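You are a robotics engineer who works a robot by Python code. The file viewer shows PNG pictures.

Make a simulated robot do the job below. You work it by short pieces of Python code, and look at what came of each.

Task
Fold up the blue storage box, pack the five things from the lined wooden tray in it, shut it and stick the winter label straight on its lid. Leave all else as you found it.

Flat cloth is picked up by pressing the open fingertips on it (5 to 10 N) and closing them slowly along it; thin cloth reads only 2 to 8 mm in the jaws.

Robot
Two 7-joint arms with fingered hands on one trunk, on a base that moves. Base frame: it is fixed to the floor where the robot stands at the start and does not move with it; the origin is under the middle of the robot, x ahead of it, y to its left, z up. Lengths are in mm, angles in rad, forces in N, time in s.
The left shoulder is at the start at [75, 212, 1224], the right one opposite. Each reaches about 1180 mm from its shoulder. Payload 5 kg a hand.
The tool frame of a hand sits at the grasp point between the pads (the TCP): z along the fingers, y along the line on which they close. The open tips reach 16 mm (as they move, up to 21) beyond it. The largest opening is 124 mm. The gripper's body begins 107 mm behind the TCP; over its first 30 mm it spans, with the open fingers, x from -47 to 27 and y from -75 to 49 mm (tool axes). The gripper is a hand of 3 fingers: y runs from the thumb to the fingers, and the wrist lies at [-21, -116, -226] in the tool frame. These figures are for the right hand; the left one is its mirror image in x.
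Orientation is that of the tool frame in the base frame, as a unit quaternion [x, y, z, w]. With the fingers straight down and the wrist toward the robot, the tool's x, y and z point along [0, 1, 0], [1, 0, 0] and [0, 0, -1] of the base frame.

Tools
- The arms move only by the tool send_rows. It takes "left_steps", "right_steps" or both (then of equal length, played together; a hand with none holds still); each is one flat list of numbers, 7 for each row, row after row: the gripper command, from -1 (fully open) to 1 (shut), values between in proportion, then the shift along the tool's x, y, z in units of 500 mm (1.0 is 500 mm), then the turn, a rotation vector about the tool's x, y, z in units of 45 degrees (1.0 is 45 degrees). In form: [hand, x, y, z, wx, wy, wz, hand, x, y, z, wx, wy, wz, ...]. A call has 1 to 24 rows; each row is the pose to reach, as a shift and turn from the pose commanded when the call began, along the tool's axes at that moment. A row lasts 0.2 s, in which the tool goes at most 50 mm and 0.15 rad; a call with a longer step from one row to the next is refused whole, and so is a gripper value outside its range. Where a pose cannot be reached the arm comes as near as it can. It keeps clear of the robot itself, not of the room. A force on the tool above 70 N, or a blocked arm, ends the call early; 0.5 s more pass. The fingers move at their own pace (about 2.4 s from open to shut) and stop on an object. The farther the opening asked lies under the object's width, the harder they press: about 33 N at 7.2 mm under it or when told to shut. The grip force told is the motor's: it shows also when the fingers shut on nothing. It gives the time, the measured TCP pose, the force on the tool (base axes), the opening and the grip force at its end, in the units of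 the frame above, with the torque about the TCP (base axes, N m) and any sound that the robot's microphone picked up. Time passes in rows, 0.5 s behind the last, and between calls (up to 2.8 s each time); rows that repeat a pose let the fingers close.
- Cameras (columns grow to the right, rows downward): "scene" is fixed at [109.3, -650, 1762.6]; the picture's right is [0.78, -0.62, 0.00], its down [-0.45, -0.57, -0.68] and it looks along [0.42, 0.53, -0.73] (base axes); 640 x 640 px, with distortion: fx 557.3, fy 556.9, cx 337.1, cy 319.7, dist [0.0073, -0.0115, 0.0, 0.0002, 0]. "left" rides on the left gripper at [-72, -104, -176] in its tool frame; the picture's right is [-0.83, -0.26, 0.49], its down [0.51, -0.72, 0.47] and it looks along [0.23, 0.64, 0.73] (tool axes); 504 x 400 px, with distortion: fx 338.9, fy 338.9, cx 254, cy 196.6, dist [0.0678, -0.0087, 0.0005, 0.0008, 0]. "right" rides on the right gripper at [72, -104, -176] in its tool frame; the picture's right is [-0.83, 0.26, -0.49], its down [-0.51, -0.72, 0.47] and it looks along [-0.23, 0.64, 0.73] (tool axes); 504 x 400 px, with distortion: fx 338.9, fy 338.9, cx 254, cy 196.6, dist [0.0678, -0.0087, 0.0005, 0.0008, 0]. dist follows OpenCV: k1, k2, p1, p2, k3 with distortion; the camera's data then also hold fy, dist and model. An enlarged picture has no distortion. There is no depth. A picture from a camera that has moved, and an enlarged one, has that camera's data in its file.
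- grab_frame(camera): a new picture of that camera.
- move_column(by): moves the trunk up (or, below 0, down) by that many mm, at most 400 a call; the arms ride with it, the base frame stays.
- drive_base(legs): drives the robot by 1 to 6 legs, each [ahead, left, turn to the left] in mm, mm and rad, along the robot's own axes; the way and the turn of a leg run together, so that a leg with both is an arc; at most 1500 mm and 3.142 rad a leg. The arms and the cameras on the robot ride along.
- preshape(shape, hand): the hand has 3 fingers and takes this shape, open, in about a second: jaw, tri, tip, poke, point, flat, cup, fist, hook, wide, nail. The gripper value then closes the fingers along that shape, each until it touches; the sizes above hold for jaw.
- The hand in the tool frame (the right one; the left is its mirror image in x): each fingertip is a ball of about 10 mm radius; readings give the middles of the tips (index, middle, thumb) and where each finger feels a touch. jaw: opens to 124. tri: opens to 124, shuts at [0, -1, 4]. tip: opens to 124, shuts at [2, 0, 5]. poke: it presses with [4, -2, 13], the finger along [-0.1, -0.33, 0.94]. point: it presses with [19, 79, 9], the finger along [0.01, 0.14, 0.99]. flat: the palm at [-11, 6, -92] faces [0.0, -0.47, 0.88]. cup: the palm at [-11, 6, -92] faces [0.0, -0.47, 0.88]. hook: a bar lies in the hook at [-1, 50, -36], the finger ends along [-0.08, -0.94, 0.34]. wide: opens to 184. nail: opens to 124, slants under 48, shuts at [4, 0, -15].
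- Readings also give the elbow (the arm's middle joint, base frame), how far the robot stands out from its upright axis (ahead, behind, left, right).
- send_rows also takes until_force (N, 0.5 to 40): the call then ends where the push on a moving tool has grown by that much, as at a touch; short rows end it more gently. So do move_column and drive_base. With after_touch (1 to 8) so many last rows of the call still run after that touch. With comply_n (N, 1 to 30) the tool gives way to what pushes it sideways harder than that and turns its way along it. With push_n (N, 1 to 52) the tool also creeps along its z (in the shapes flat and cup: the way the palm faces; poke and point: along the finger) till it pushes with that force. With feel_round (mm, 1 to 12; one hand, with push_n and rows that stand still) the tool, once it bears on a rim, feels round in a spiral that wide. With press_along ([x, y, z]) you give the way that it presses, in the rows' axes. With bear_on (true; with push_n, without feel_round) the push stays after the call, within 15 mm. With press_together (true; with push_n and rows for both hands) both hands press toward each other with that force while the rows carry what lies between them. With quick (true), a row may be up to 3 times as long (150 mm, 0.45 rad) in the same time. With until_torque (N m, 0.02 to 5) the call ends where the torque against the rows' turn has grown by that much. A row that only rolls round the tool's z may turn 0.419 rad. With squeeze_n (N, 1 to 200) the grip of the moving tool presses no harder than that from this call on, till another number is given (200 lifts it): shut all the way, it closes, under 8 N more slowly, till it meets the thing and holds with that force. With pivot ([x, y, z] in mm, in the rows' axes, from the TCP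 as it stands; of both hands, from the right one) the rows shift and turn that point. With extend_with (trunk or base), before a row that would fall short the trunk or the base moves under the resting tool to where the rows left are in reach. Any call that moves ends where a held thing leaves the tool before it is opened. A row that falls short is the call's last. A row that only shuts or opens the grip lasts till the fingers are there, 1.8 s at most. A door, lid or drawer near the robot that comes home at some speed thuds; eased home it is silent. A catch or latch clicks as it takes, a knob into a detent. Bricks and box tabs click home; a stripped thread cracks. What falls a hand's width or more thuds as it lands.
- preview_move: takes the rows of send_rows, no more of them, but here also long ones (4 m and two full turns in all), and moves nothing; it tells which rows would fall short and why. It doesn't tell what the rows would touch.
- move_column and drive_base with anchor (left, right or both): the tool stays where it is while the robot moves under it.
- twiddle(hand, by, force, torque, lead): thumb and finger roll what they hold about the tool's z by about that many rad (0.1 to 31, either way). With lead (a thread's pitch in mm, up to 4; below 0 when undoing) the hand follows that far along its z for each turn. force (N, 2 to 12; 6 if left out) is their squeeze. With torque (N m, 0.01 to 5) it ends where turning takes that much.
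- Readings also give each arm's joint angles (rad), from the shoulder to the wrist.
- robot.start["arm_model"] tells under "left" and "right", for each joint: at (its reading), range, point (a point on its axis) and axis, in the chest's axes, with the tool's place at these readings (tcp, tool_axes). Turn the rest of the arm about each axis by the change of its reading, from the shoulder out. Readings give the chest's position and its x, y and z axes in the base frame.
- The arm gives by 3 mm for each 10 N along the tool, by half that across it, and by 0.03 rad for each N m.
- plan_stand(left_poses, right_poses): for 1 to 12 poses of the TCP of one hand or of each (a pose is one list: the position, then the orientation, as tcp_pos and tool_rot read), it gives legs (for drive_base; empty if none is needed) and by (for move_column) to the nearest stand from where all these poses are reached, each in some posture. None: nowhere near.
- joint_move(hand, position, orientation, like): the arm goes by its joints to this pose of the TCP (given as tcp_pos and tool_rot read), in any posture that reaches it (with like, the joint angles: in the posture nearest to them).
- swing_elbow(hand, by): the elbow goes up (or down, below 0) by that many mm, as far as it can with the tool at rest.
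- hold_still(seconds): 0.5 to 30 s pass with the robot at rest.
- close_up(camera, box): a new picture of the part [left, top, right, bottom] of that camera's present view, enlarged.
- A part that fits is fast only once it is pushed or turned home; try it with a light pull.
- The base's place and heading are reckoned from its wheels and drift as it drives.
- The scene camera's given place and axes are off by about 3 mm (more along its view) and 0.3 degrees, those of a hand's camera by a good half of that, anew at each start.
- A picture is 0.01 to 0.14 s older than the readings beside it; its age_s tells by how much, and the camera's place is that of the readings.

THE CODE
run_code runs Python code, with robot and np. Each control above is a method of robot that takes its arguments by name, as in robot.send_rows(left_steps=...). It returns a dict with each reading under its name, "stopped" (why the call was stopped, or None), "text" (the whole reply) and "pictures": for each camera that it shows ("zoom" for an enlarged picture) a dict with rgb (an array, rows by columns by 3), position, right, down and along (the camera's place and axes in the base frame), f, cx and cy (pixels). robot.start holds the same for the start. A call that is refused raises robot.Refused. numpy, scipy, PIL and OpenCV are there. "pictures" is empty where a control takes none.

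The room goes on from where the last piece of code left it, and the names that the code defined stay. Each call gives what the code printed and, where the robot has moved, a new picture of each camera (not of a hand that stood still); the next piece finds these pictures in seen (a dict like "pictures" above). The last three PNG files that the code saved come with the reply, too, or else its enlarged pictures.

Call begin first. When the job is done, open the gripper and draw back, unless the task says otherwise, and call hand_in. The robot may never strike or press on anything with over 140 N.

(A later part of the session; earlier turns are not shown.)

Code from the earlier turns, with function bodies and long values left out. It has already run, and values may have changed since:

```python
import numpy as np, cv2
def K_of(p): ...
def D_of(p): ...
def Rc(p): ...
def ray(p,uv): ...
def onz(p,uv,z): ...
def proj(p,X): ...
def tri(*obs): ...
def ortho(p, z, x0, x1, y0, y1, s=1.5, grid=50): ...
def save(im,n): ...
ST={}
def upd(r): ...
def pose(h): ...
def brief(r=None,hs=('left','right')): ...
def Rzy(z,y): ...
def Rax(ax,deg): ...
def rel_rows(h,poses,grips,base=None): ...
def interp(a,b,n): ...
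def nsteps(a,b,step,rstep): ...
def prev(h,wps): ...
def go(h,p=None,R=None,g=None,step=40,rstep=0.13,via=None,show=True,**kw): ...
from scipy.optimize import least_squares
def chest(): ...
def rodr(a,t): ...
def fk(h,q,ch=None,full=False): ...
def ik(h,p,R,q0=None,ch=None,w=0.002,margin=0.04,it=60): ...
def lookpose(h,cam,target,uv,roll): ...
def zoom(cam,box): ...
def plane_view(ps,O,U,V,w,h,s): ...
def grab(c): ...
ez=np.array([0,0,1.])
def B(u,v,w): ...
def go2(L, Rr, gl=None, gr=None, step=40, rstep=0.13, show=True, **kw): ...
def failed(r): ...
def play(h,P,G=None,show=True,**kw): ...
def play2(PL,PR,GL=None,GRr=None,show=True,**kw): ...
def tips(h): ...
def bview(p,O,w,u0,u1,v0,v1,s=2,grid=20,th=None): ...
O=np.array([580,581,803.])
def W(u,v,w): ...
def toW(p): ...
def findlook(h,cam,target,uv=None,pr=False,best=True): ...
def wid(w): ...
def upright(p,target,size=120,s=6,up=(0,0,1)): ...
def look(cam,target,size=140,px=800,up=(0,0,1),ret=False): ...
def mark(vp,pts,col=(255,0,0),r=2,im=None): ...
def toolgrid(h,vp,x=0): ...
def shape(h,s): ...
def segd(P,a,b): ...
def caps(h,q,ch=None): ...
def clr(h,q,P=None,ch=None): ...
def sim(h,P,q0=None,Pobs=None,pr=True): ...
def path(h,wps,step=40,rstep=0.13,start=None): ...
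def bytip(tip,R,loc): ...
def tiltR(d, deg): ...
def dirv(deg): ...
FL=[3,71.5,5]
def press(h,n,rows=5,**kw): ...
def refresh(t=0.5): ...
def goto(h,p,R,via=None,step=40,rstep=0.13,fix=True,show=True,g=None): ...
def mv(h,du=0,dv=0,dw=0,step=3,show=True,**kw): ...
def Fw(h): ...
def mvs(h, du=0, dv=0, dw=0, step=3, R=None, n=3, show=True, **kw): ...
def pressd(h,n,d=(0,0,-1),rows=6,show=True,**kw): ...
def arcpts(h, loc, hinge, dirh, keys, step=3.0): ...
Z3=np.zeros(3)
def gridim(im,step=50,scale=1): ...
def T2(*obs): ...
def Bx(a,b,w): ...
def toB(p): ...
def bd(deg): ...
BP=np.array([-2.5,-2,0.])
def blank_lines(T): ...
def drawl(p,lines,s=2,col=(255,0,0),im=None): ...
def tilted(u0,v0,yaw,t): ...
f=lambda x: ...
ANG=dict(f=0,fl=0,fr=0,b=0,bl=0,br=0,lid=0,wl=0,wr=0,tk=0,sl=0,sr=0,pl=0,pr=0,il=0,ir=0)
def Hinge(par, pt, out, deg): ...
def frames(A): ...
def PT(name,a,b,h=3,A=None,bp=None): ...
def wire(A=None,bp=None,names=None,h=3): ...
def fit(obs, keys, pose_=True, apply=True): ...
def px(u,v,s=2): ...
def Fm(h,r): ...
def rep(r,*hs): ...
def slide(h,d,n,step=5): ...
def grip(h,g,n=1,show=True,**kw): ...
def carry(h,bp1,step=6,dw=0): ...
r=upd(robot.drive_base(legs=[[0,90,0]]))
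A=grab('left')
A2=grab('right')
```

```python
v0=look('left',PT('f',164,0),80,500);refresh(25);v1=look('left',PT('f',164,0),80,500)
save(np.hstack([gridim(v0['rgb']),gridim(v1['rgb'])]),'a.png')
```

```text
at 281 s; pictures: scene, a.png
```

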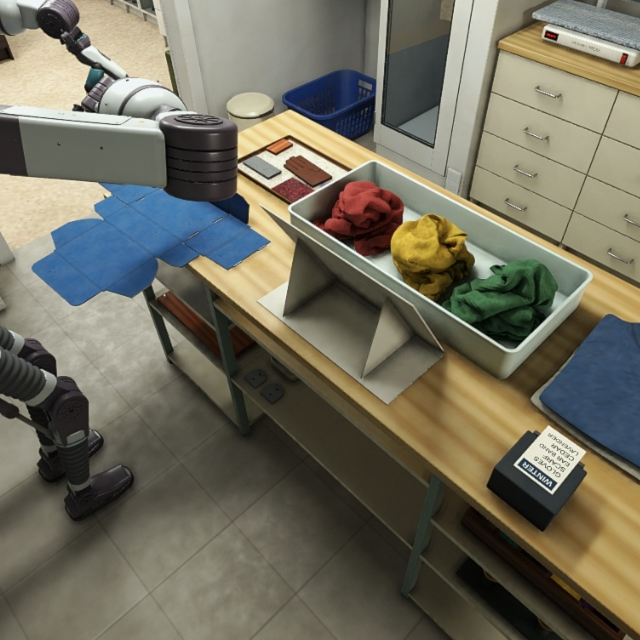

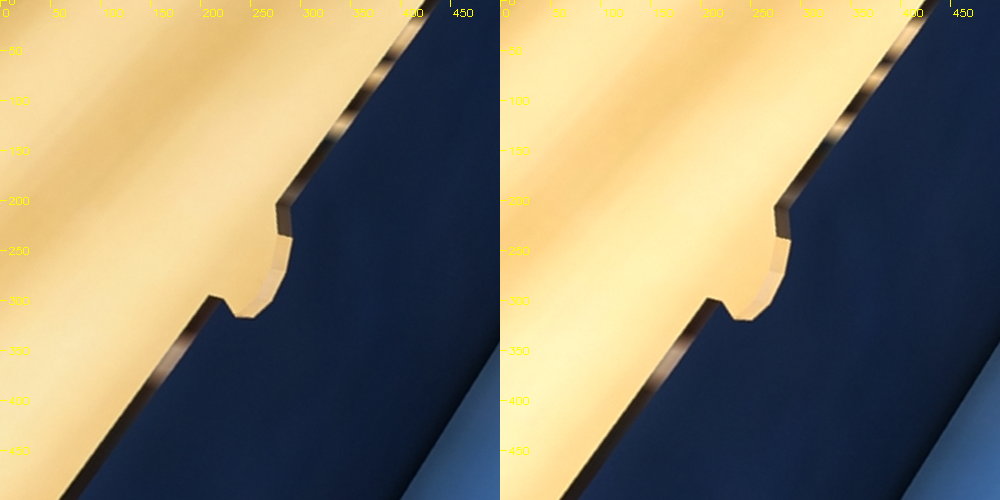

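```python
shape('right','jaw');r=grip('right',1,2,squeeze_n=30);print(ST['right_fingertips'])
JT=[0,0,5]
Rr=tiltR(bd(10),-5)
r=goto('right',*bytip(Bx(-42,-45,20),Rr,JT),via=[bytip(Bx(-42,-45,90),Rr,JT)])
r=pressd('right',20,bear_on=True,rows=8)
d1=bd(0);s1=bd(90);HG=Bx(81.5,50,1.5);R50=tiltR(bd(0),50)
def pol(HG,d,a,r_): a=np.radians(a);return HG+r_*(np.cos(a)*d+np.sin(a)*ez)
r=goto('left',*bytip(pol(HG,d1,55,66),R50,FL),via=[bytip(Bx(120,70,160),tiltR(bd(0),40),FL),bytip(Bx(135,50,100),R50,FL)],g=-1)
P=arcpts('left',FL,HG,d1,[(55,66,R50,Z3),(75,64,R50,Z3),(130,64,R50,Z3)],4.5);P+=[P[-1]]*4
r=play('left',P,show=False);rep(r,'left','right')
Ah=grab('left')
P=arcpts('left',FL,HG,d1,[(130,64,R50,Z3),(65,66,R50,Z3)],4);P+=[P[-1]]*3
r=play('left',P,show=False);rep(r,'left','right')
A=grab('left');A2=grab('right');ANG['f']=92
save(gridim(drawl(A,wire())),'a.png');save(gridim(drawl(Ah,wire({**ANG,'f':135}))),'b.png')
```

```text
right tcp [-96.1 -82.2 173.3] tips [[-93.2, -73.2, 167.6], [-92.3, -95.8, 169.5], [-103.7, -84.7, 171.3]] F [-0.   0.1  0. ] w 0.1 clr (172, 'fore2')
  gf 29.6
[[8.2, 5.5, 4.9], [-14.1, 1.7, 3.6], [-1.0, -7.5, 3.3]]
right tcp [-42.6 -45.7  24.5] tips [[-38.6, -37.3, 19.5], [-38.1, -59.2, 21.0], [-48.2, -48.5, 21.3]] F [-0.5  0.2  0. ] w 0.1 clr (109, 'fore2')
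right tcp [-43.9 -46.3  19.3] tips [[-39.1, -38.6, 15.1], [-39.4, -59.8, 15.8], [-48.1, -48.5, 17.3]] F [-2.4 -2.8 15.6] w 0.1 clr (108, 'fore2')
left tcp [ 75.5  46.3 112.6] tips [[118.3, 38.9, 55.6], [116.9, 62.8, 55.5], [27.5, 46.6, 166.3]] F [-0.3 -0.2 -0. ] w 116.6 clr (446, 'cam')
  > left_touch: [-, [13.6, 75.4, 15.7], -]
left tcp [  1.   48.3 108.9] tips [[45.1, 38.7, 52.7], [44.9, 62.7, 51.1], [-48.2, 48.7, 161.6]] F [7.5 1.1 3.4] w 116.6 clr (416, 'cam')
right tcp [-42.5 -47.   17.7] tips [[-37.7, -39.3, 13.5], [-38.0, -60.5, 14.3], [-46.7, -49.2, 15.7]] F [-4.  -3.1 20.7] w 0.1 clr (109, 'fore2')
left tcp [ 63.3  47.5 117.3] tips [[105.1, 38.3, 59.4], [105.3, 64.5, 59.5], [16.4, 47.6, 171.9]] F [ 0.1  0.  -0.1] w 116.4 clr (441, 'cam')
right tcp [-42.6 -46.9  17.7] tips [[-37.8, -39.2, 13.6], [-38.0, -60.4, 14.2], [-46.8, -49.1, 15.7]] F [-3.1 -2.4 20.5] w 0.1 clr (109, 'fore2')
at 305 s; pictures: scene, right, left, a.png, b.png
```

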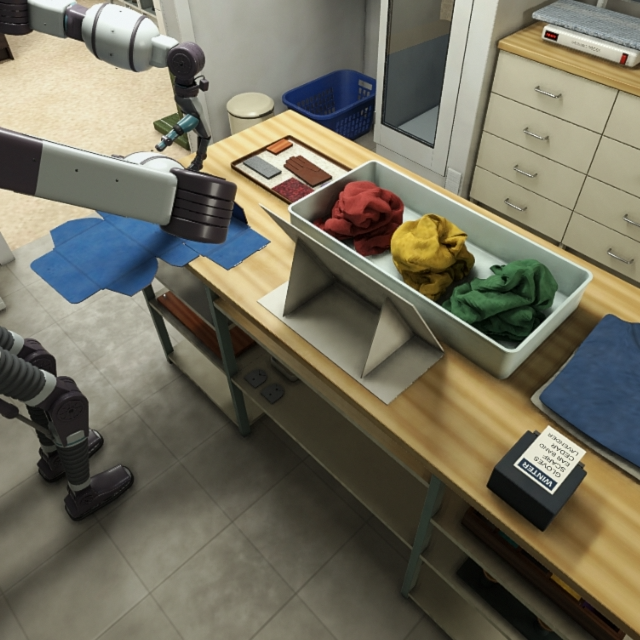

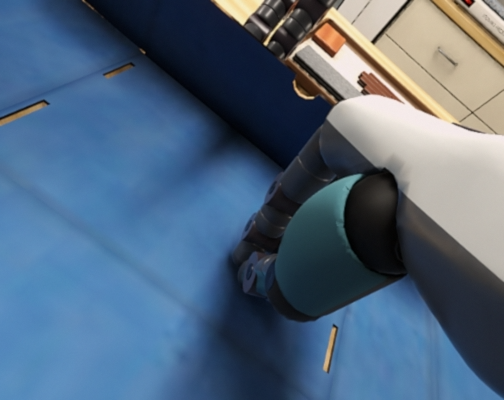

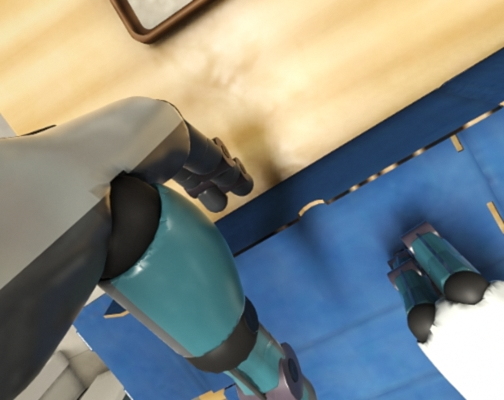

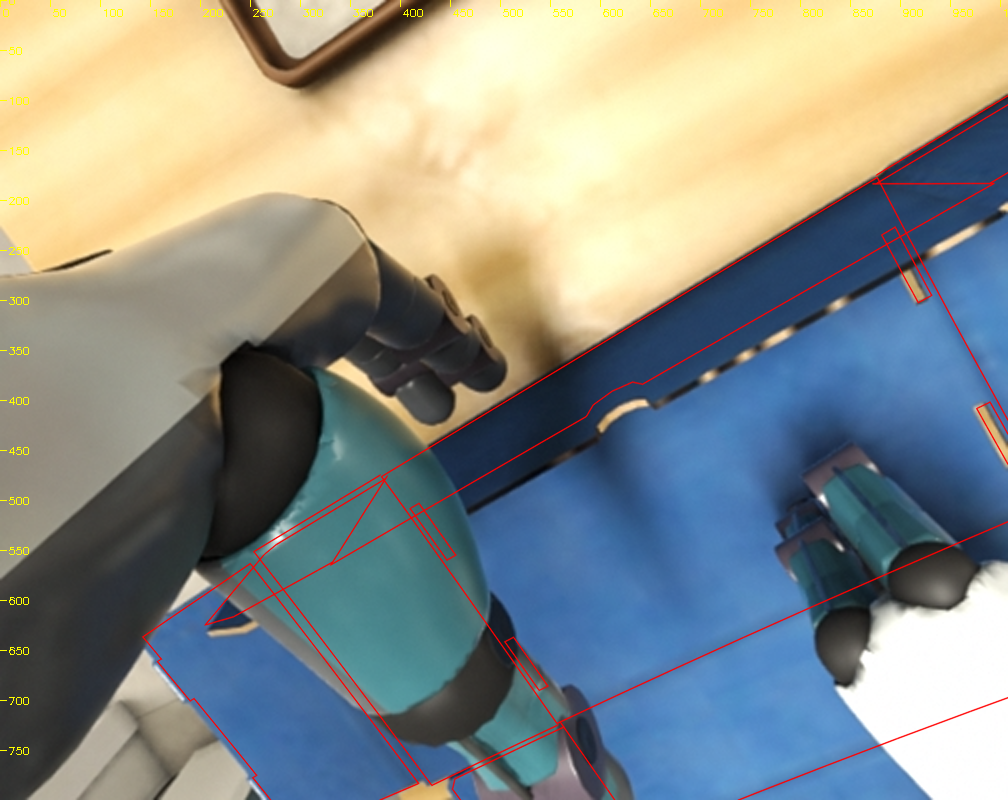

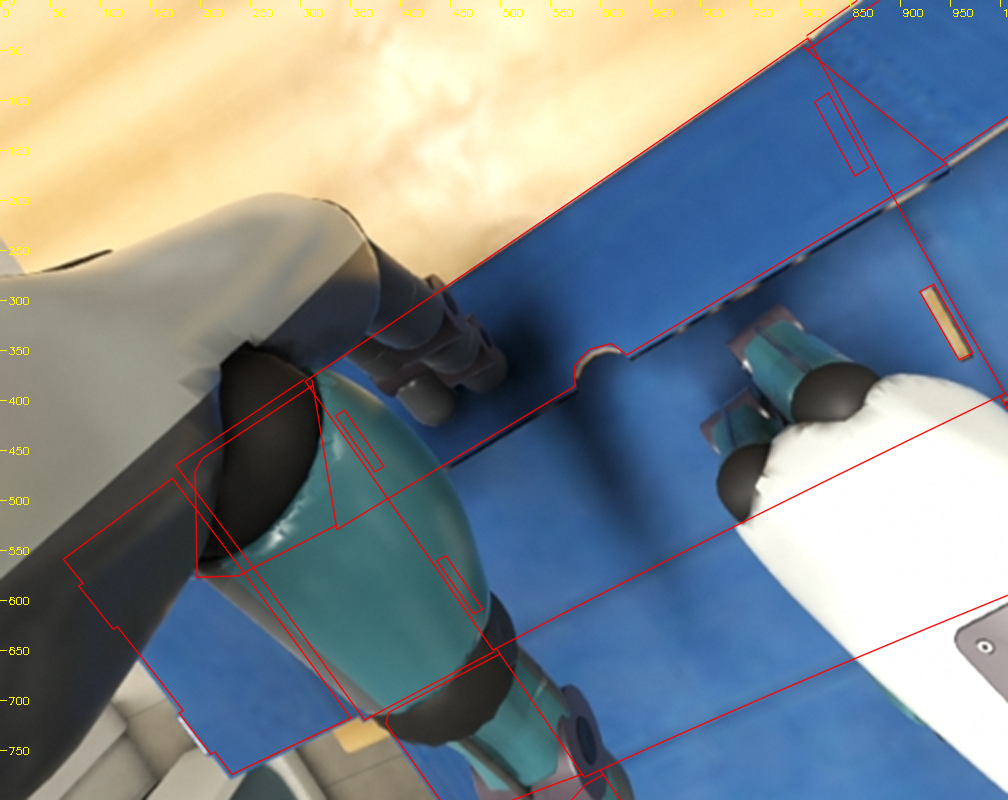

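```python
fit([(A,'base',(-27,-122),px(984,406)),(A,'base',(27,-122),px(922,301)),(A,'f',(164,-11),px(652,409)),(A,'f',(164,11),px(601,436)),(A,'il',(74,296),px(143,636))],['f'])
TB=[0,-72,2]
Rt=tiltR(bd(0),5)
r=goto('left',*bytip(Bx(50,60,68),Rt,TB),via=[bytip(Bx(40,60,150),tiltR(bd(0),25),TB),bytip(Bx(50,60,110),Rt,TB)])
r=goto('left',*bytip(Bx(68,60,68),Rt,TB),step=3)
Ah=grab('left')
r=goto('left',*bytip(Bx(50,60,68),Rt,TB),step=4)
A=grab('left');ANG['f']=91
save(gridim(drawl(A,wire())),'a.png');save(gridim(drawl(Ah,wire())),'b.png')
```

```text
pose [-4.2 86.8  3.9] {'f': 98.3} res mm [-0.7  0.2  0.9 -0.4  1.1 -1.  -1.   1.  -0.6  0.5]
left tcp [121.   59.7  64.6] tips [[191.7, 50.6, 54.4], [191.7, 76.8, 54.7], [49.1, 59.7, 68.8]] F [-0.4  0.4 -0.2] w 116.4 clr (419, 'cam')
  > left_touch: [-, -, [-0.8, -59.1, -15.2]]
left tcp [140.9  60.8  64.2] tips [[211.6, 51.6, 54.3], [211.6, 77.8, 54.6], [67.1, 60.1, 68.2]] F [-0.4  0.2 -0.1] w 114.5 clr (423, 'cam')
left tcp [122.2  59.   63.1] tips [[192.9, 49.1, 53.6], [193.1, 75.3, 53.8], [50.5, 58.4, 66.7]] F [-0.4  0.2  0.1] w 113.5 clr (420, 'cam')
at 315 s; pictures: scene, left, a.png, b.png
```

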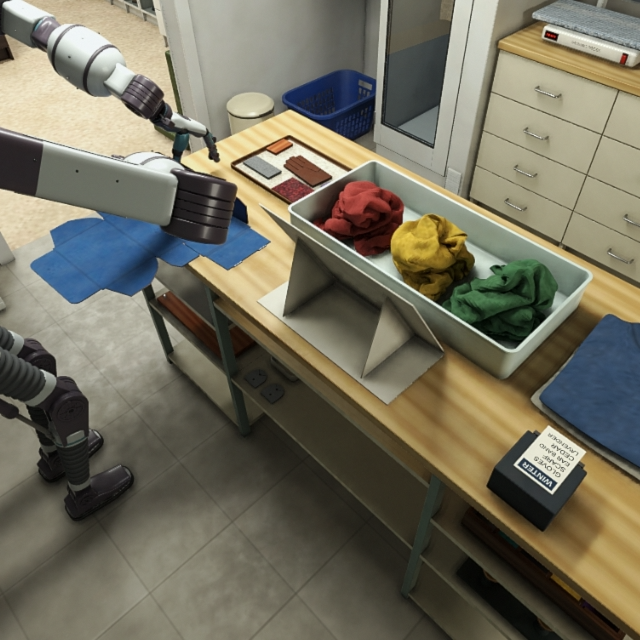

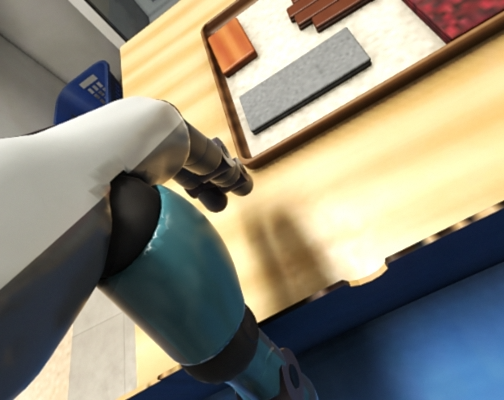

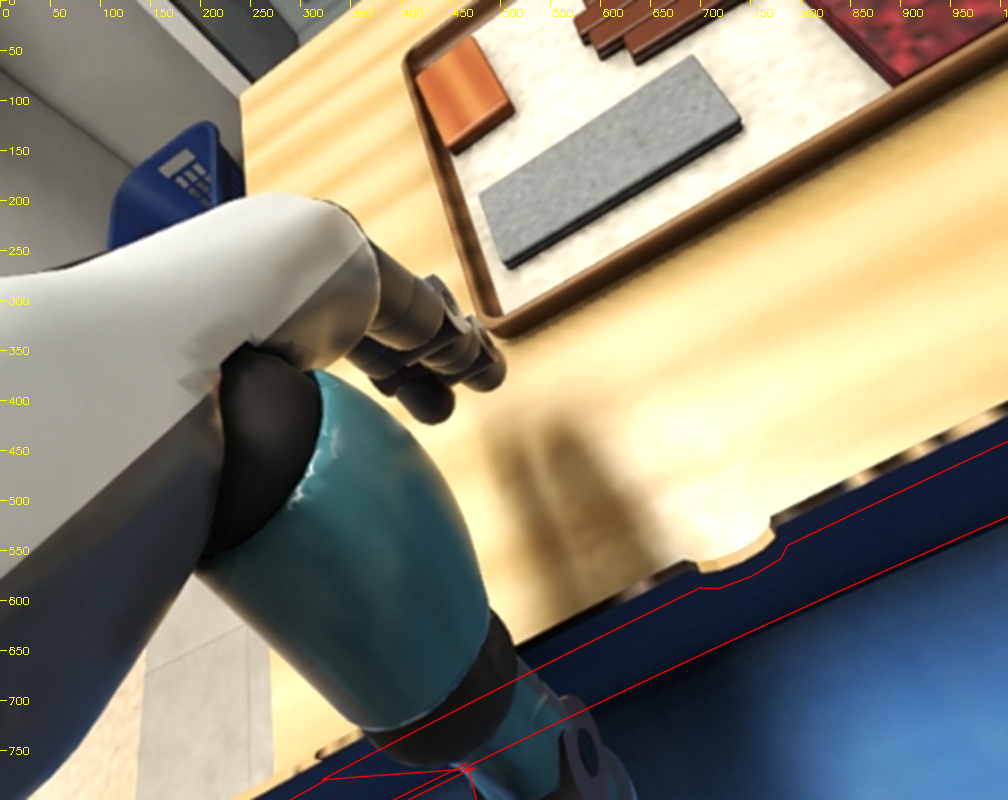

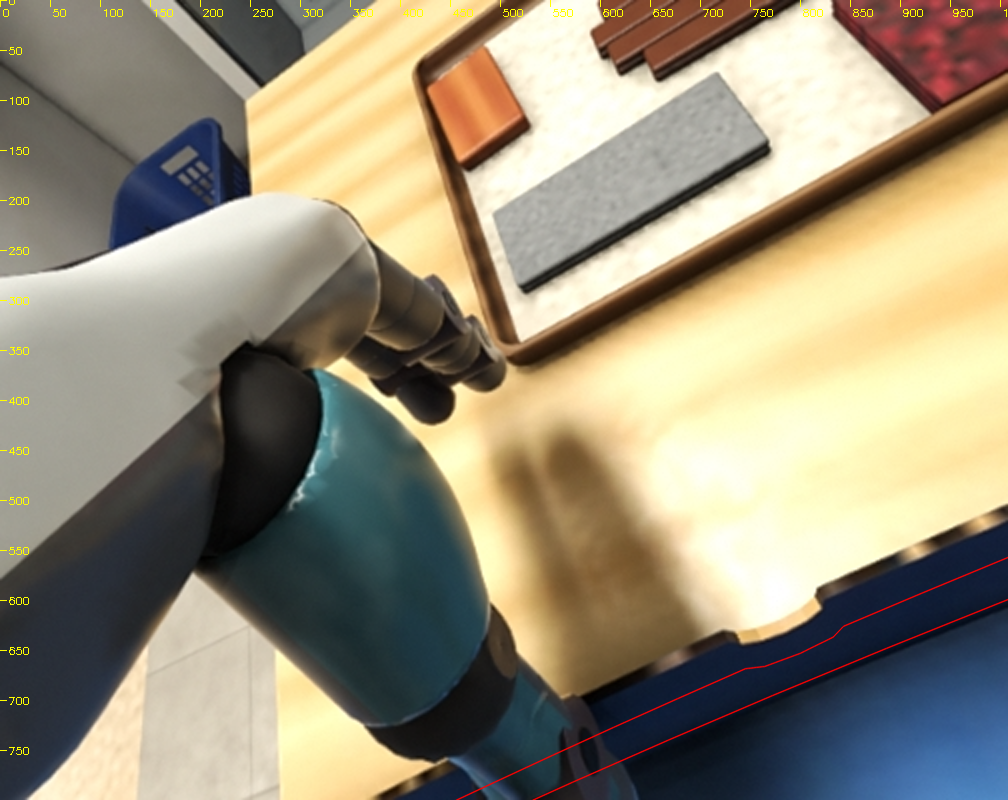

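```python
fit([(Ah,'f',(164,-11),px(819,596)),(Ah,'f',(164,11),px(736,640))],['f'],pose_=False)
fit([(A,'f',(164,-11),px(774,525)),(A,'f',(164,11),px(695,568))],['f'],pose_=False)
```

```text
pose [-4.2 86.8  3.9] {'f': 86.6} res mm [ 1.8  0.2 -1.9 -0.3]
pose [-4.2 86.8  3.9] {'f': 87.7} res mm [ 0.5  0.4 -1.7  0.2]
at 315 s; pictures: none, as the robot has not moved
```

```python
def earpath(h,hinge,d0,d90,R,loc,keys,step=4):
    P=[];c=None
    for k in keys:
        if c is not None:
            n=int(np.ceil(max(np.hypot(np.radians(k[0]-c[0])*k[1],k[1]-c[1])/step,abs(k[2]-c[2])/step,1)))
            for t in np.arange(1,n+1)/n:
                a,rr,w=np.array(c)+(np.array(k)-np.array(c))*t;P.append(bytip(earpt(hinge,d0,d90,a,rr,w),R,loc))
        c=k
    return P
def earpt(hinge,d0,d90,a,rr,w):
    a=np.radians(a);p=hinge+rr*(np.cos(a)*d0+np.sin(a)*d90);p[2]=800+w;return p
Re=tiltR(bd(-40),-5);HE=PT('f',118,124.5,1.5);d0=bd(90);d90=bd(180)
r=goto('left',*bytip(earpt(HE,d0,d90,-25,60,36),Re,TB),via=[(pose('left')[0]+B(0,0,55),pose('left')[1]),bytip(earpt(HE,d0,d90,-25,60,115),Re,TB)],step=30)
P=earpath('left',HE,d0,d90,Re,TB,[(-25,60,36),(-10,58,36),(60,58,36)]);P+=[P[-1]]*3
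r=play('left',P,show=False);rep(r,'left','right')
A2=grab('right');ANG['fl']=73;save(gridim(drawl(A2,wire())),'a.png')
```

```text
left tcp [164.5 132.7  44.2] tips [[213.2, 79.6, 46.5], [230.0, 99.7, 46.9], [109.2, 177.6, 35.9]] F [0.3 0.  0.3] w 113.5 clr (563, 'hand')
  > left_touch: [-, -, [1.0, -73.1, 9.0]]
left tcp [ 87.1 109.5  43.4] tips [[135.5, 56.2, 45.9], [152.5, 76.1, 46.2], [40.9, 155.7, 35.5]] F [7.1 8.7 1.7] w 111.0 clr (525, 'hand')
right tcp [-44.6 -47.4  19.2] tips [[-39.9, -39.7, 15.0], [-40.0, -60.9, 15.8], [-48.4, -49.8, 16.3]] F [-6.  -6.5 21.1] w 0.1 clr (110, 'fore2')
at 327 s; pictures: scene, left, a.png
```

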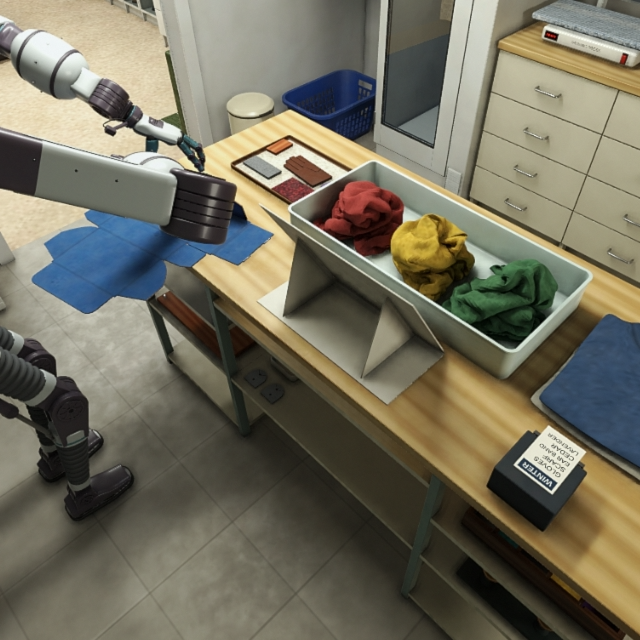

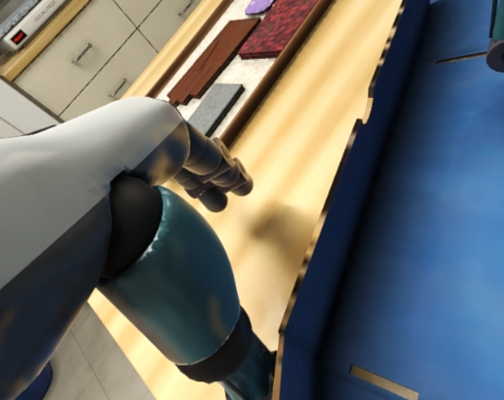

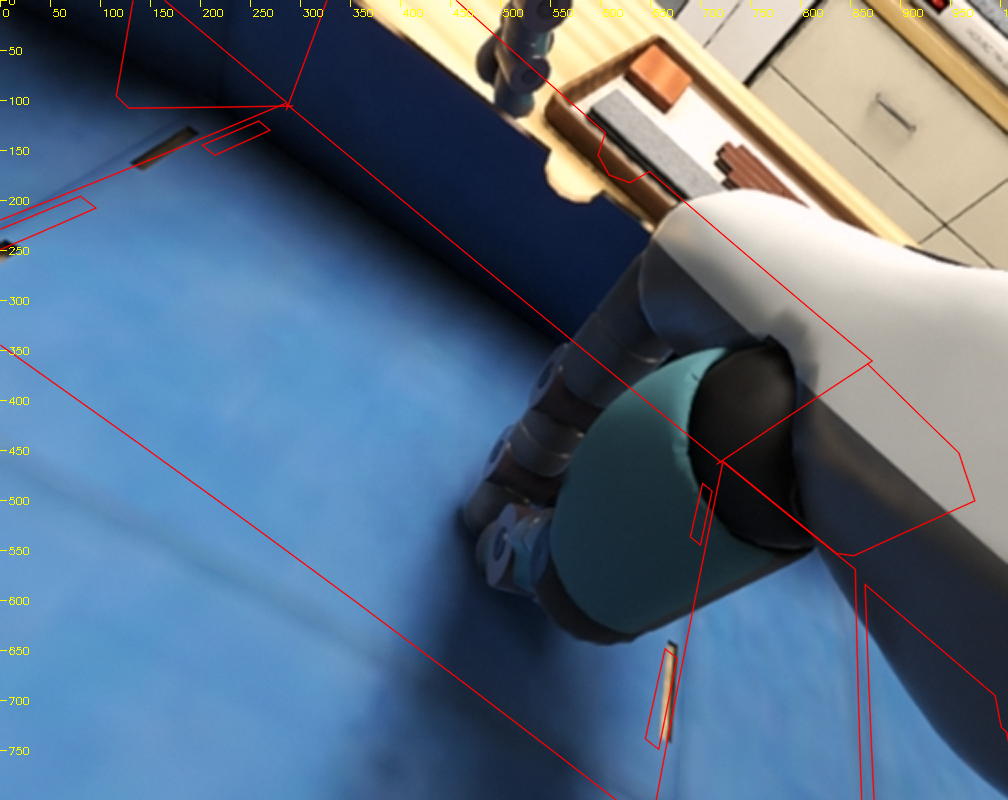

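```python
A0=grab('left')
r=mvs('left',du=12,dv=8,step=4)
r=mvs('left',dw=100,step=25)
v=findlook('left',Bx(-110,330,200),Bx(50,150,20),pr=False);print(toB(v[0]),v[1][:,2],v[1][:,1])
v2=findlook('left',Bx(-40,260,330),Bx(50,150,20),pr=False);print(toB(v2[0]),v2[1][:,2],v2[1][:,1])
r=goto('left',*v2,fix=False)
va=look('left',Bx(50,150,25),200);save(gridim(va['rgb']),'a.png')
```

```text
> left_touch: [-, -, [-9.6, -70.9, 3.7]]
left tcp [ 96.6 113.7  43.6] tips [[145.7, 61.0, 46.2], [162.4, 81.1, 46.3], [46.1, 154.7, 34.9]] F [ 2.6  3.2 -0. ] w 109.7 clr (533, 'hand')
left tcp [ 99.2 113.6 142.9] tips [[148.6, 61.3, 145.7], [165.2, 81.5, 145.7], [42.5, 158.7, 134.2]] F [0.2 0.1 0.4] w 116.7 clr (541, 'hand')
[ 53.28 276.97  67.7 ] [ 0.28 -0.23 -0.93] [ 0.83 -0.43  0.35]
[ 70.65 262.35 143.65] [-0.1   0.08 -0.99] [ 0.85 -0.52 -0.13]
left tcp [ 71.  260.3 144.8] tips [[117.2, 206.6, 131.8], [134.8, 226.0, 132.6], [16.5, 308.2, 152.0]] F [-0.5  0.6  0.2] w 116.7 clr (662, 'hand')
at 334 s; pictures: scene, left, a.png
```

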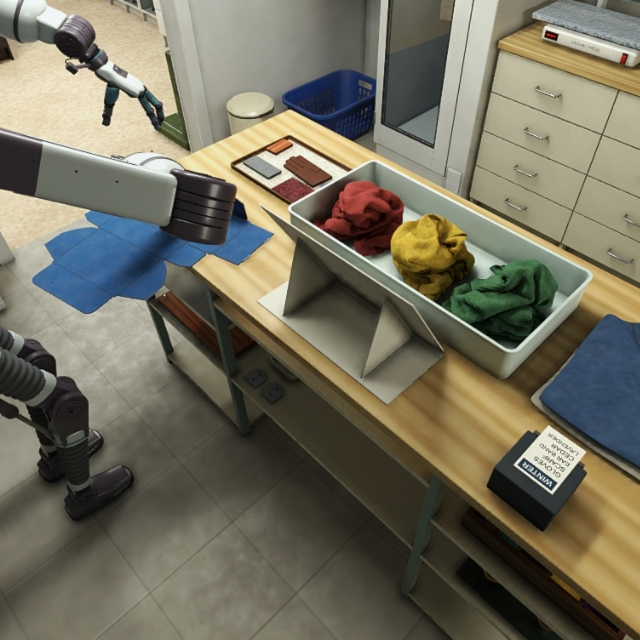

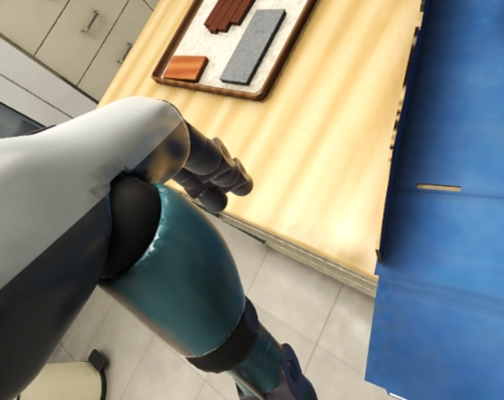

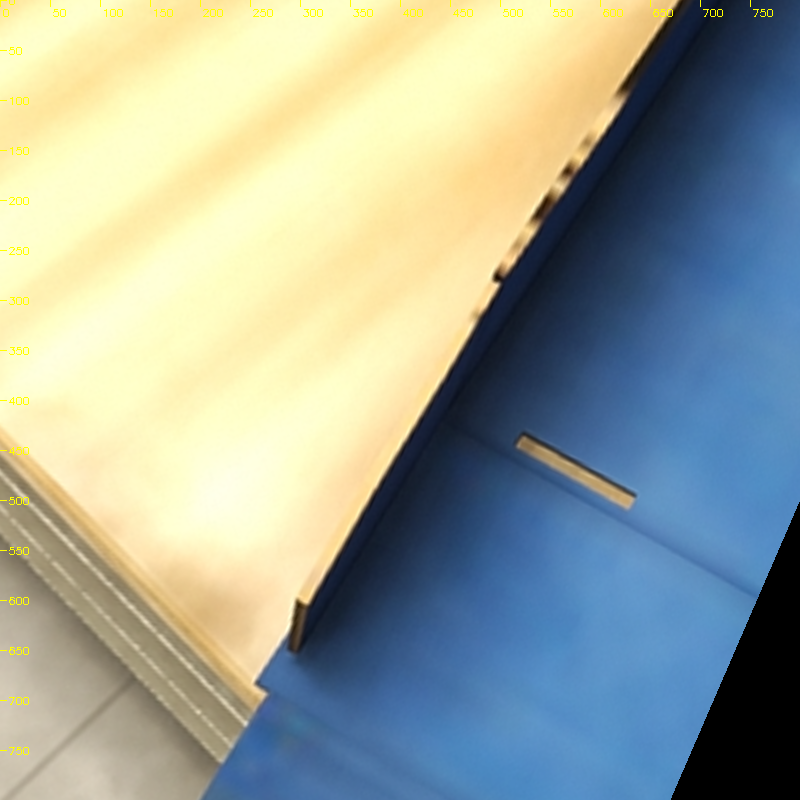

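```python
r=mvs('right',dw=90,step=20)
r=goto('right',*lookpose('right',Bx(-80,-90,380),Bx(30,20,0),(129,190),220),fix=False)
r=goto('left',*lookpose('left',Bx(-60,190,380),Bx(30,60,0),(379,190),220),fix=False)
BP[:]=[-9,93,10.5];ANG.update(f=98,fl=5)
def both(s=2):
    global A,A2
    refresh();A=grab('left');A2=grab('right')
    save(gridim(drawl(A,wire())),'a.png');save(gridim(drawl(A2,wire())),'b.png')
both()
```

```text
right tcp [-43.  -49.8  98.1] tips [[-38.2, -42.1, 93.9], [-38.5, -63.3, 94.7], [-46.4, -52.8, 95.5]] F [ 0.  -0.1  0.2] w 0.1 clr (124, 'fore2')
right tcp [ -24.4 -121.1  171.8] tips [[-20.5, -113.1, 167.1], [-22.9, -134.1, 165.3], [-28.8, -123.4, 170.3]] F [ 0.  -0.3  0.1] w 0.1 clr (142, 'fore2')
left tcp [ 27.2 207.6 184.1] tips [[81.2, 162.8, 167.5], [94.6, 185.2, 165.6], [-34.4, 244.7, 196.1]] F [-0.1  0.1 -0.1] w 116.7 clr (617, 'hand')
at 343 s; pictures: scene, right, left, a.png, b.png
```

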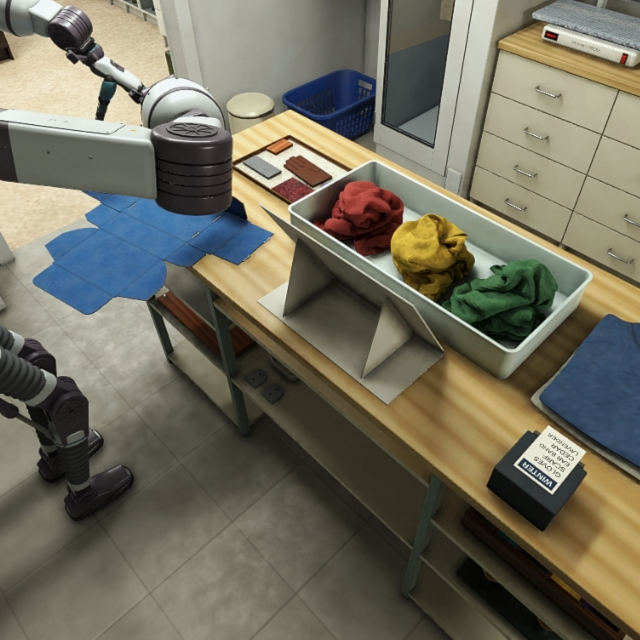

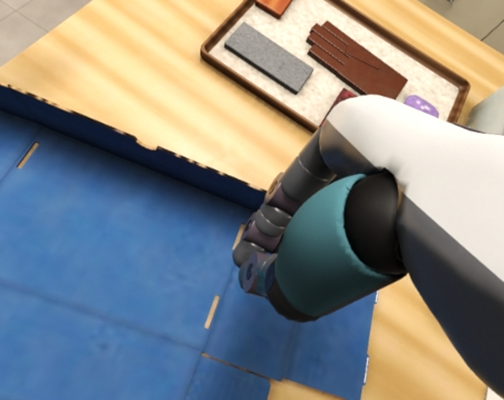

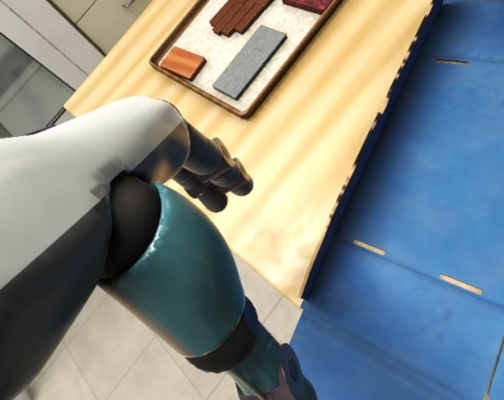

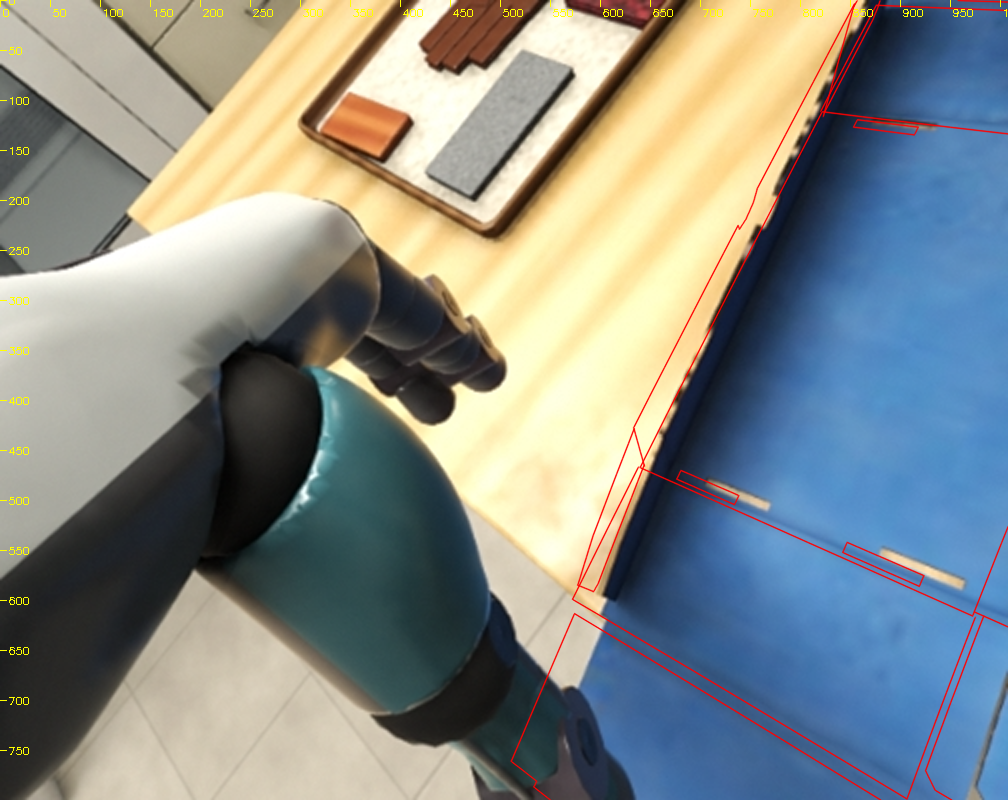

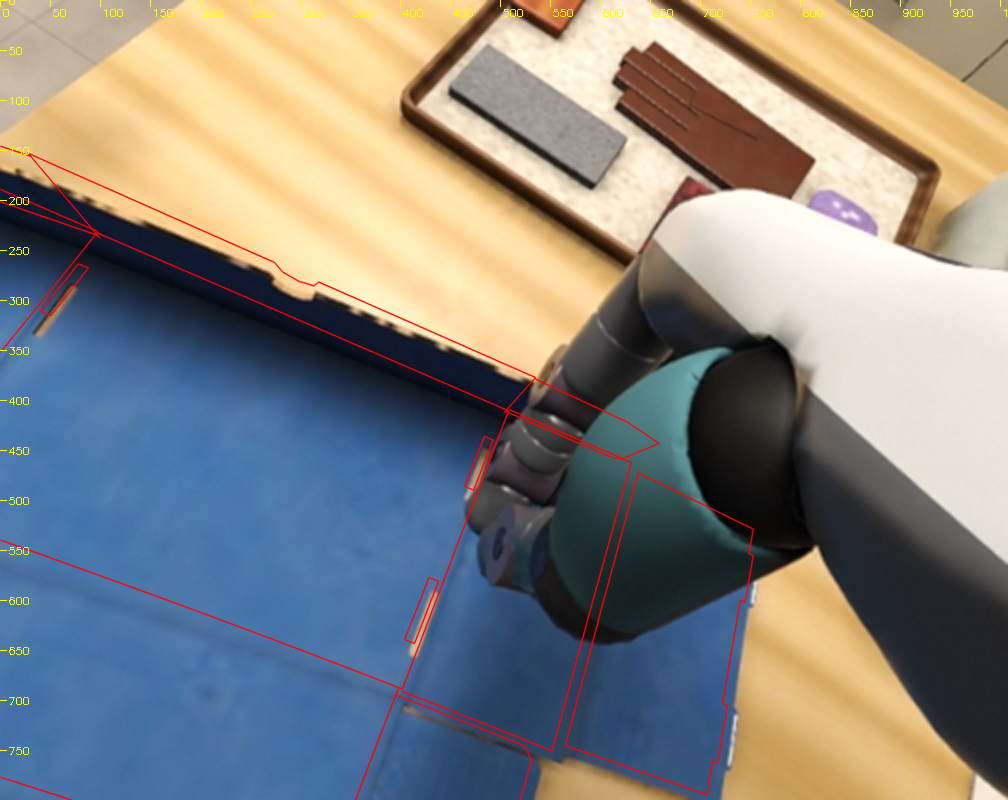

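```python
def slots(p,pr=False):
    s=3;u0,u1,v0,v1=BP[0]-140,BP[0]+140,BP[1]-190,BP[1]+190
    im=bview(p,O,801.5,u0,u1,v0,v1,s,grid=0).astype(int)
    blue=(im[...,2]>im[...,0]+25)
    m=((im[...,0]>im[...,2]-5)&(im.sum(-1)>60)|((im.sum(-1)<110)&(im.sum(-1)>0)&~blue)).astype(np.uint8)
    n,lab,st,cen=cv2.connectedComponentsWithStats(m);out=[]
    for i in range(1,n):
        if not 150<st[i,4]<2600: continue
        ys,xs=np.nonzero(lab==i);(cx,cy),(w_,h_),an=cv2.minAreaRect(np.c_[xs,ys].astype(np.float32))
        L,Wd=max(w_,h_)/s,min(w_,h_)/s
        if 29<L<38 and Wd<9: out.append((u1-(cy+.5)/s,v1-(cx+.5)/s))
    return out
def autopose(ps,apply=True):
    pts=np.array([q for p in ps for q in slots(p)])
    if len(pts)<2: print('slots',pts);return None
    M=np.array([(a*43.5,b*121.8) for a in(1,-1) for b in(1,-1)]);bp=BP.copy()
    def X(bp): y=np.radians(bp[2]);return bp[:2]+M@np.array([[np.cos(y),np.sin(y)],[-np.sin(y),np.cos(y)]])
    for _ in range(3):
        d=np.linalg.norm(pts[:,None]-X(bp)[None],axis=2);j=d.argmin(1);ok=d.min(1)<35
        s=least_squares(lambda x:(X(x)[j[ok]]-pts[ok]).ravel(),bp);bp=s.x
    print('autopose',bp.round(1),'slots',j[ok],'res',s.fun.round(1))
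    if apply and len(set(j[ok]))>=2: BP[:]=bp
    return bp
autopose([A,A2])
fit([(A2,'f',(164,11),px(273,277)),(A2,'f',(164,-11),px(316,295)),(A,'f',(164,11),px(760,228))],['f'],pose_=False)
```

```text
autopose [-18.3  86.8  12.1] slots [1 0 2 0 3] res [ 0.7  1.7  1.2  0.6  0.9  0.4 -1.7 -0.9 -1.2 -1.8]
pose [-18.3  86.8  12.1] {'f': 96.7} res mm [-1.5  0.6 -0.4  0.9 -1.4 -2.1]
at 343 s; pictures: none, as the robot has not moved
```

```python
Rg=tiltR(bd(0),2);tp=PT('f',139,-65,1.5)
sim('right',path('right',[(tp+B(0,0,70),Rg),(tp,Rg)]))
r=goto('right',tp+B(0,0,65),Rg,g=wid(60))
r=goto('right',tp,Rg,step=15)
r=grip('right',1,3,squeeze_n=30)
r=mvs('right',dw=0.5,step=1,show=False)
r=carry('right',[10,88,-1.0],step=4)
BP[:]=[10,88,0];ANG['f']=88
both();autopose([A,A2])
```

```text
right err 0.0 0.0 clear (95, 'fore2') q [ 1.54  0.67 -1.83  1.89  0.59 -1.04  1.37] elbow [ 454.62  166.88 1239.17]
right tcp [ 73.6 -65.1 123.1] tips [[112.2, -57.3, 116.5], [112.9, -80.7, 116.7], [32.2, -65.3, 120.1]] F [0.3 0.  0.2] w 57.8 clr (126, 'fore2')
right tcp [ 73.8 -64.3  59.6] tips [[112.5, -56.5, 53.3], [113.1, -79.9, 53.2], [32.4, -64.4, 56.4]] F [ 0.1  0.3 -0. ] w 57.8 clr (94, 'fore2')
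  > right_touch: [[10.4, -1.9, 6.6], [-15.0, -3.8, 5.4], [1.1, -5.5, 2.5]]
right tcp [ 74.  -64.2  59.9] tips [[78.0, -54.5, 55.2], [78.8, -79.5, 56.5], [60.8, -62.4, 57.8]] F [0.2 0.1 0.1] w 0.0 clr (95, 'fore2')
  gf 29.9
  > right_touch: [[8.7, -3.9, 4.9], [-15.8, -1.2, 5.0], [0.3, -5.7, 3.3]]
right tcp [ 76.3 -63.8  60.4] tips [[79.0, -55.2, 55.3], [81.6, -80.3, 55.2], [63.3, -63.6, 58.0]] F [-0.3 -0.4 -0.4] w 0.0 clr (96, 'fore1')
autopose [-5.1 80.9  4.6] slots [0 2 1] res [ 0.3 -0.3  0.4 -1.5 -0.7  1.8]
at 357 s; pictures: scene, right, a.png, b.png
```

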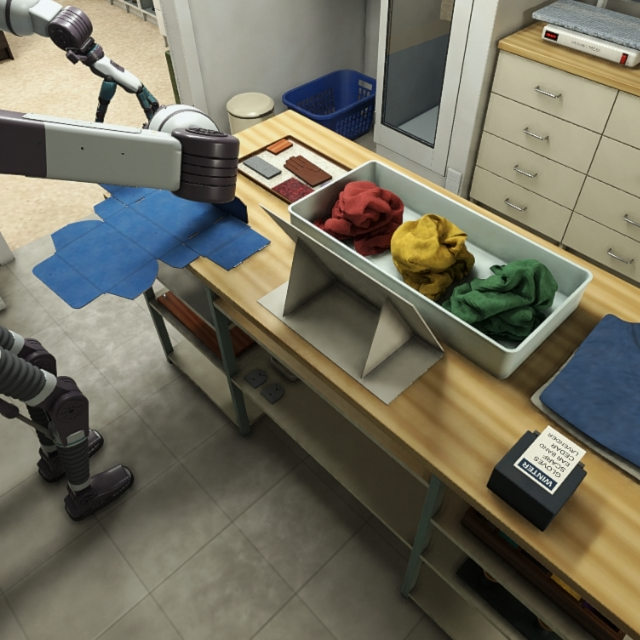

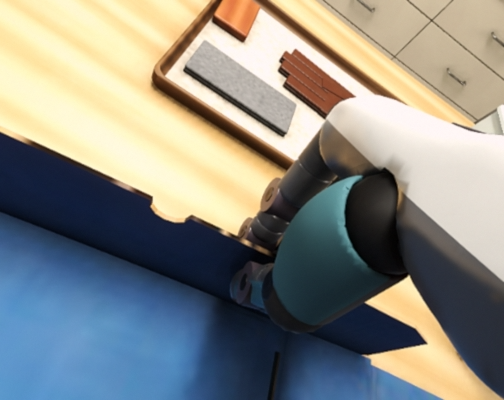

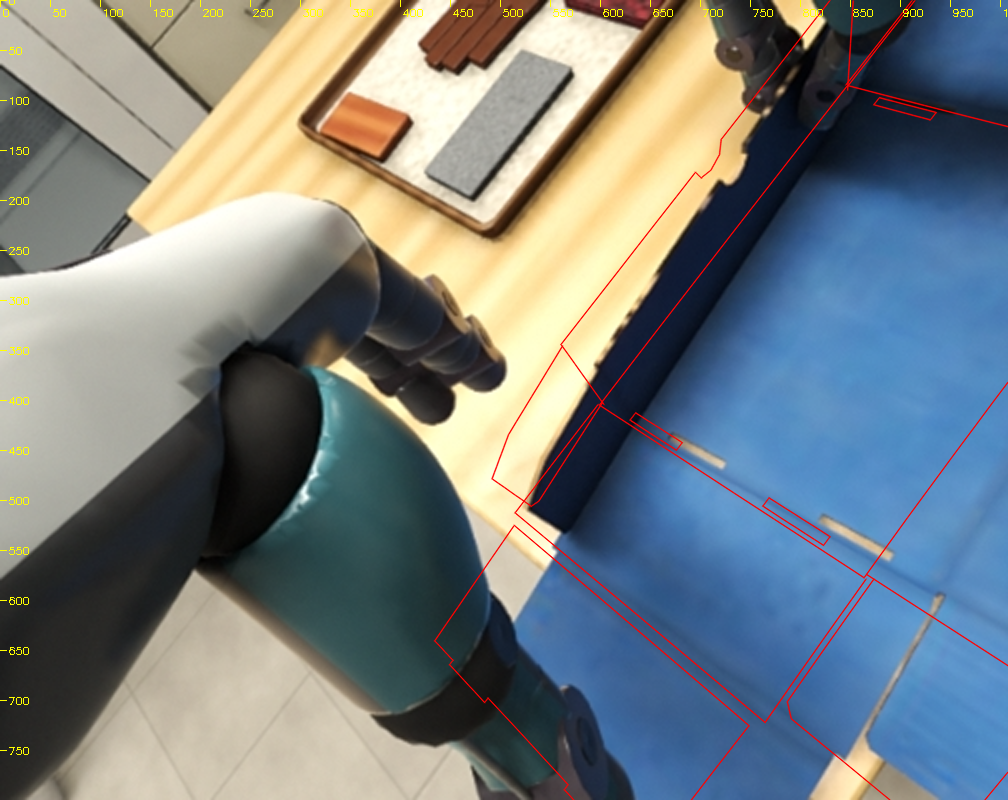

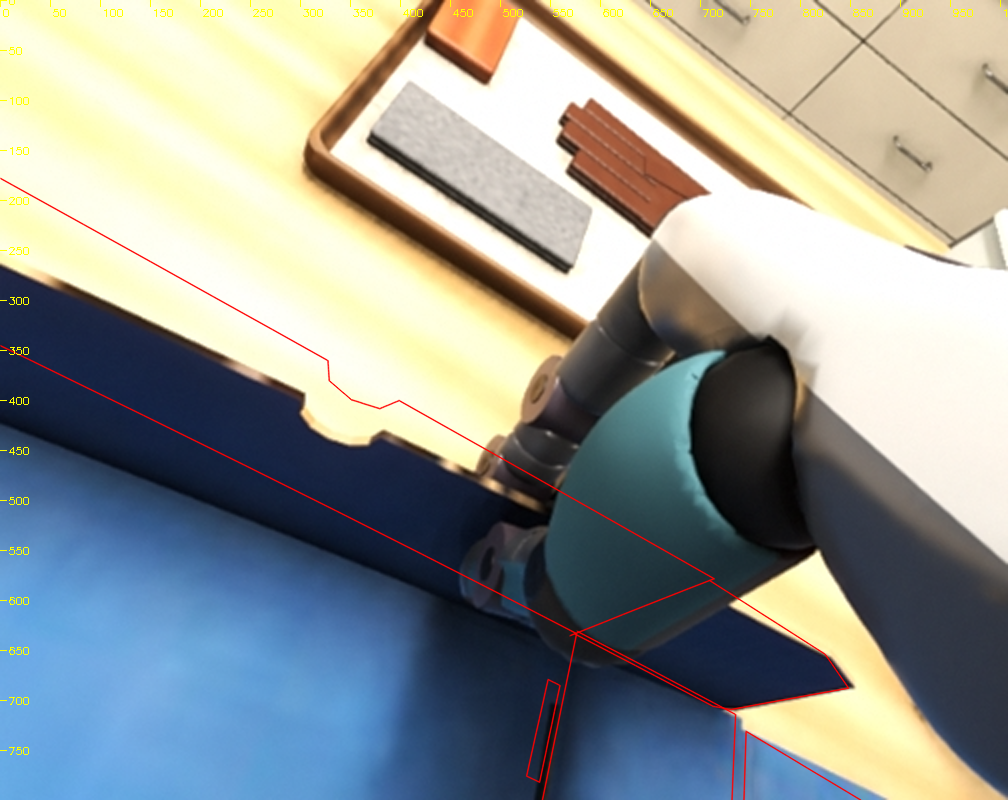

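```python
r=carry('right',[7,88,-0.5],step=4)
p,R=pose('right');r=goto('right',p,tiltR(dirv(-1),2),fix=False)
r=pressd('right',18,bear_on=True,rows=8)
both();autopose([A,A2]);save(gridim(drawl(A,wire())),'a.png');save(gridim(drawl(A2,wire())),'b.png')
```

```text
> right_touch: [[8.9, -2.5, 4.8], [-16.1, -1.8, 5.4], [0.8, -5.0, 3.8]]
right tcp [ 84.5 -65.1  62.4] tips [[88.1, -56.7, 57.3], [87.5, -80.2, 57.5], [71.6, -63.6, 60.0]] F [-0.4  0.2 -0.2] w 0.0 clr (96, 'fore1')
  > right_touch: [[8.7, -2.7, 4.6], [-15.3, -2.5, 4.5], [0.7, -6.2, 3.0]]
right tcp [ 83.7 -64.8  61.6] tips [[86.5, -56.2, 56.4], [87.4, -80.6, 56.3], [70.6, -64.0, 59.6]] F [ 0.3  0.5 -0.5] w 0.0 clr (96, 'fore1')
  > right_touch: [[9.3, -2.7, 5.3], [-14.0, -1.8, 4.1], [-0.2, -6.8, 2.9]]
right tcp [ 86.6 -64.5  56.7] tips [[89.4, -55.9, 51.5], [91.8, -79.2, 52.7], [74.0, -65.1, 54.5]] F [ 0.7 -1.  14.4] w 0.0 clr (94, 'fore1')
autopose [ 3.  88.8  0.3] slots [0 2] res [ 0.3  0.  -0.3 -0. ]
at 363 s; pictures: scene, right, a.png, b.png
```

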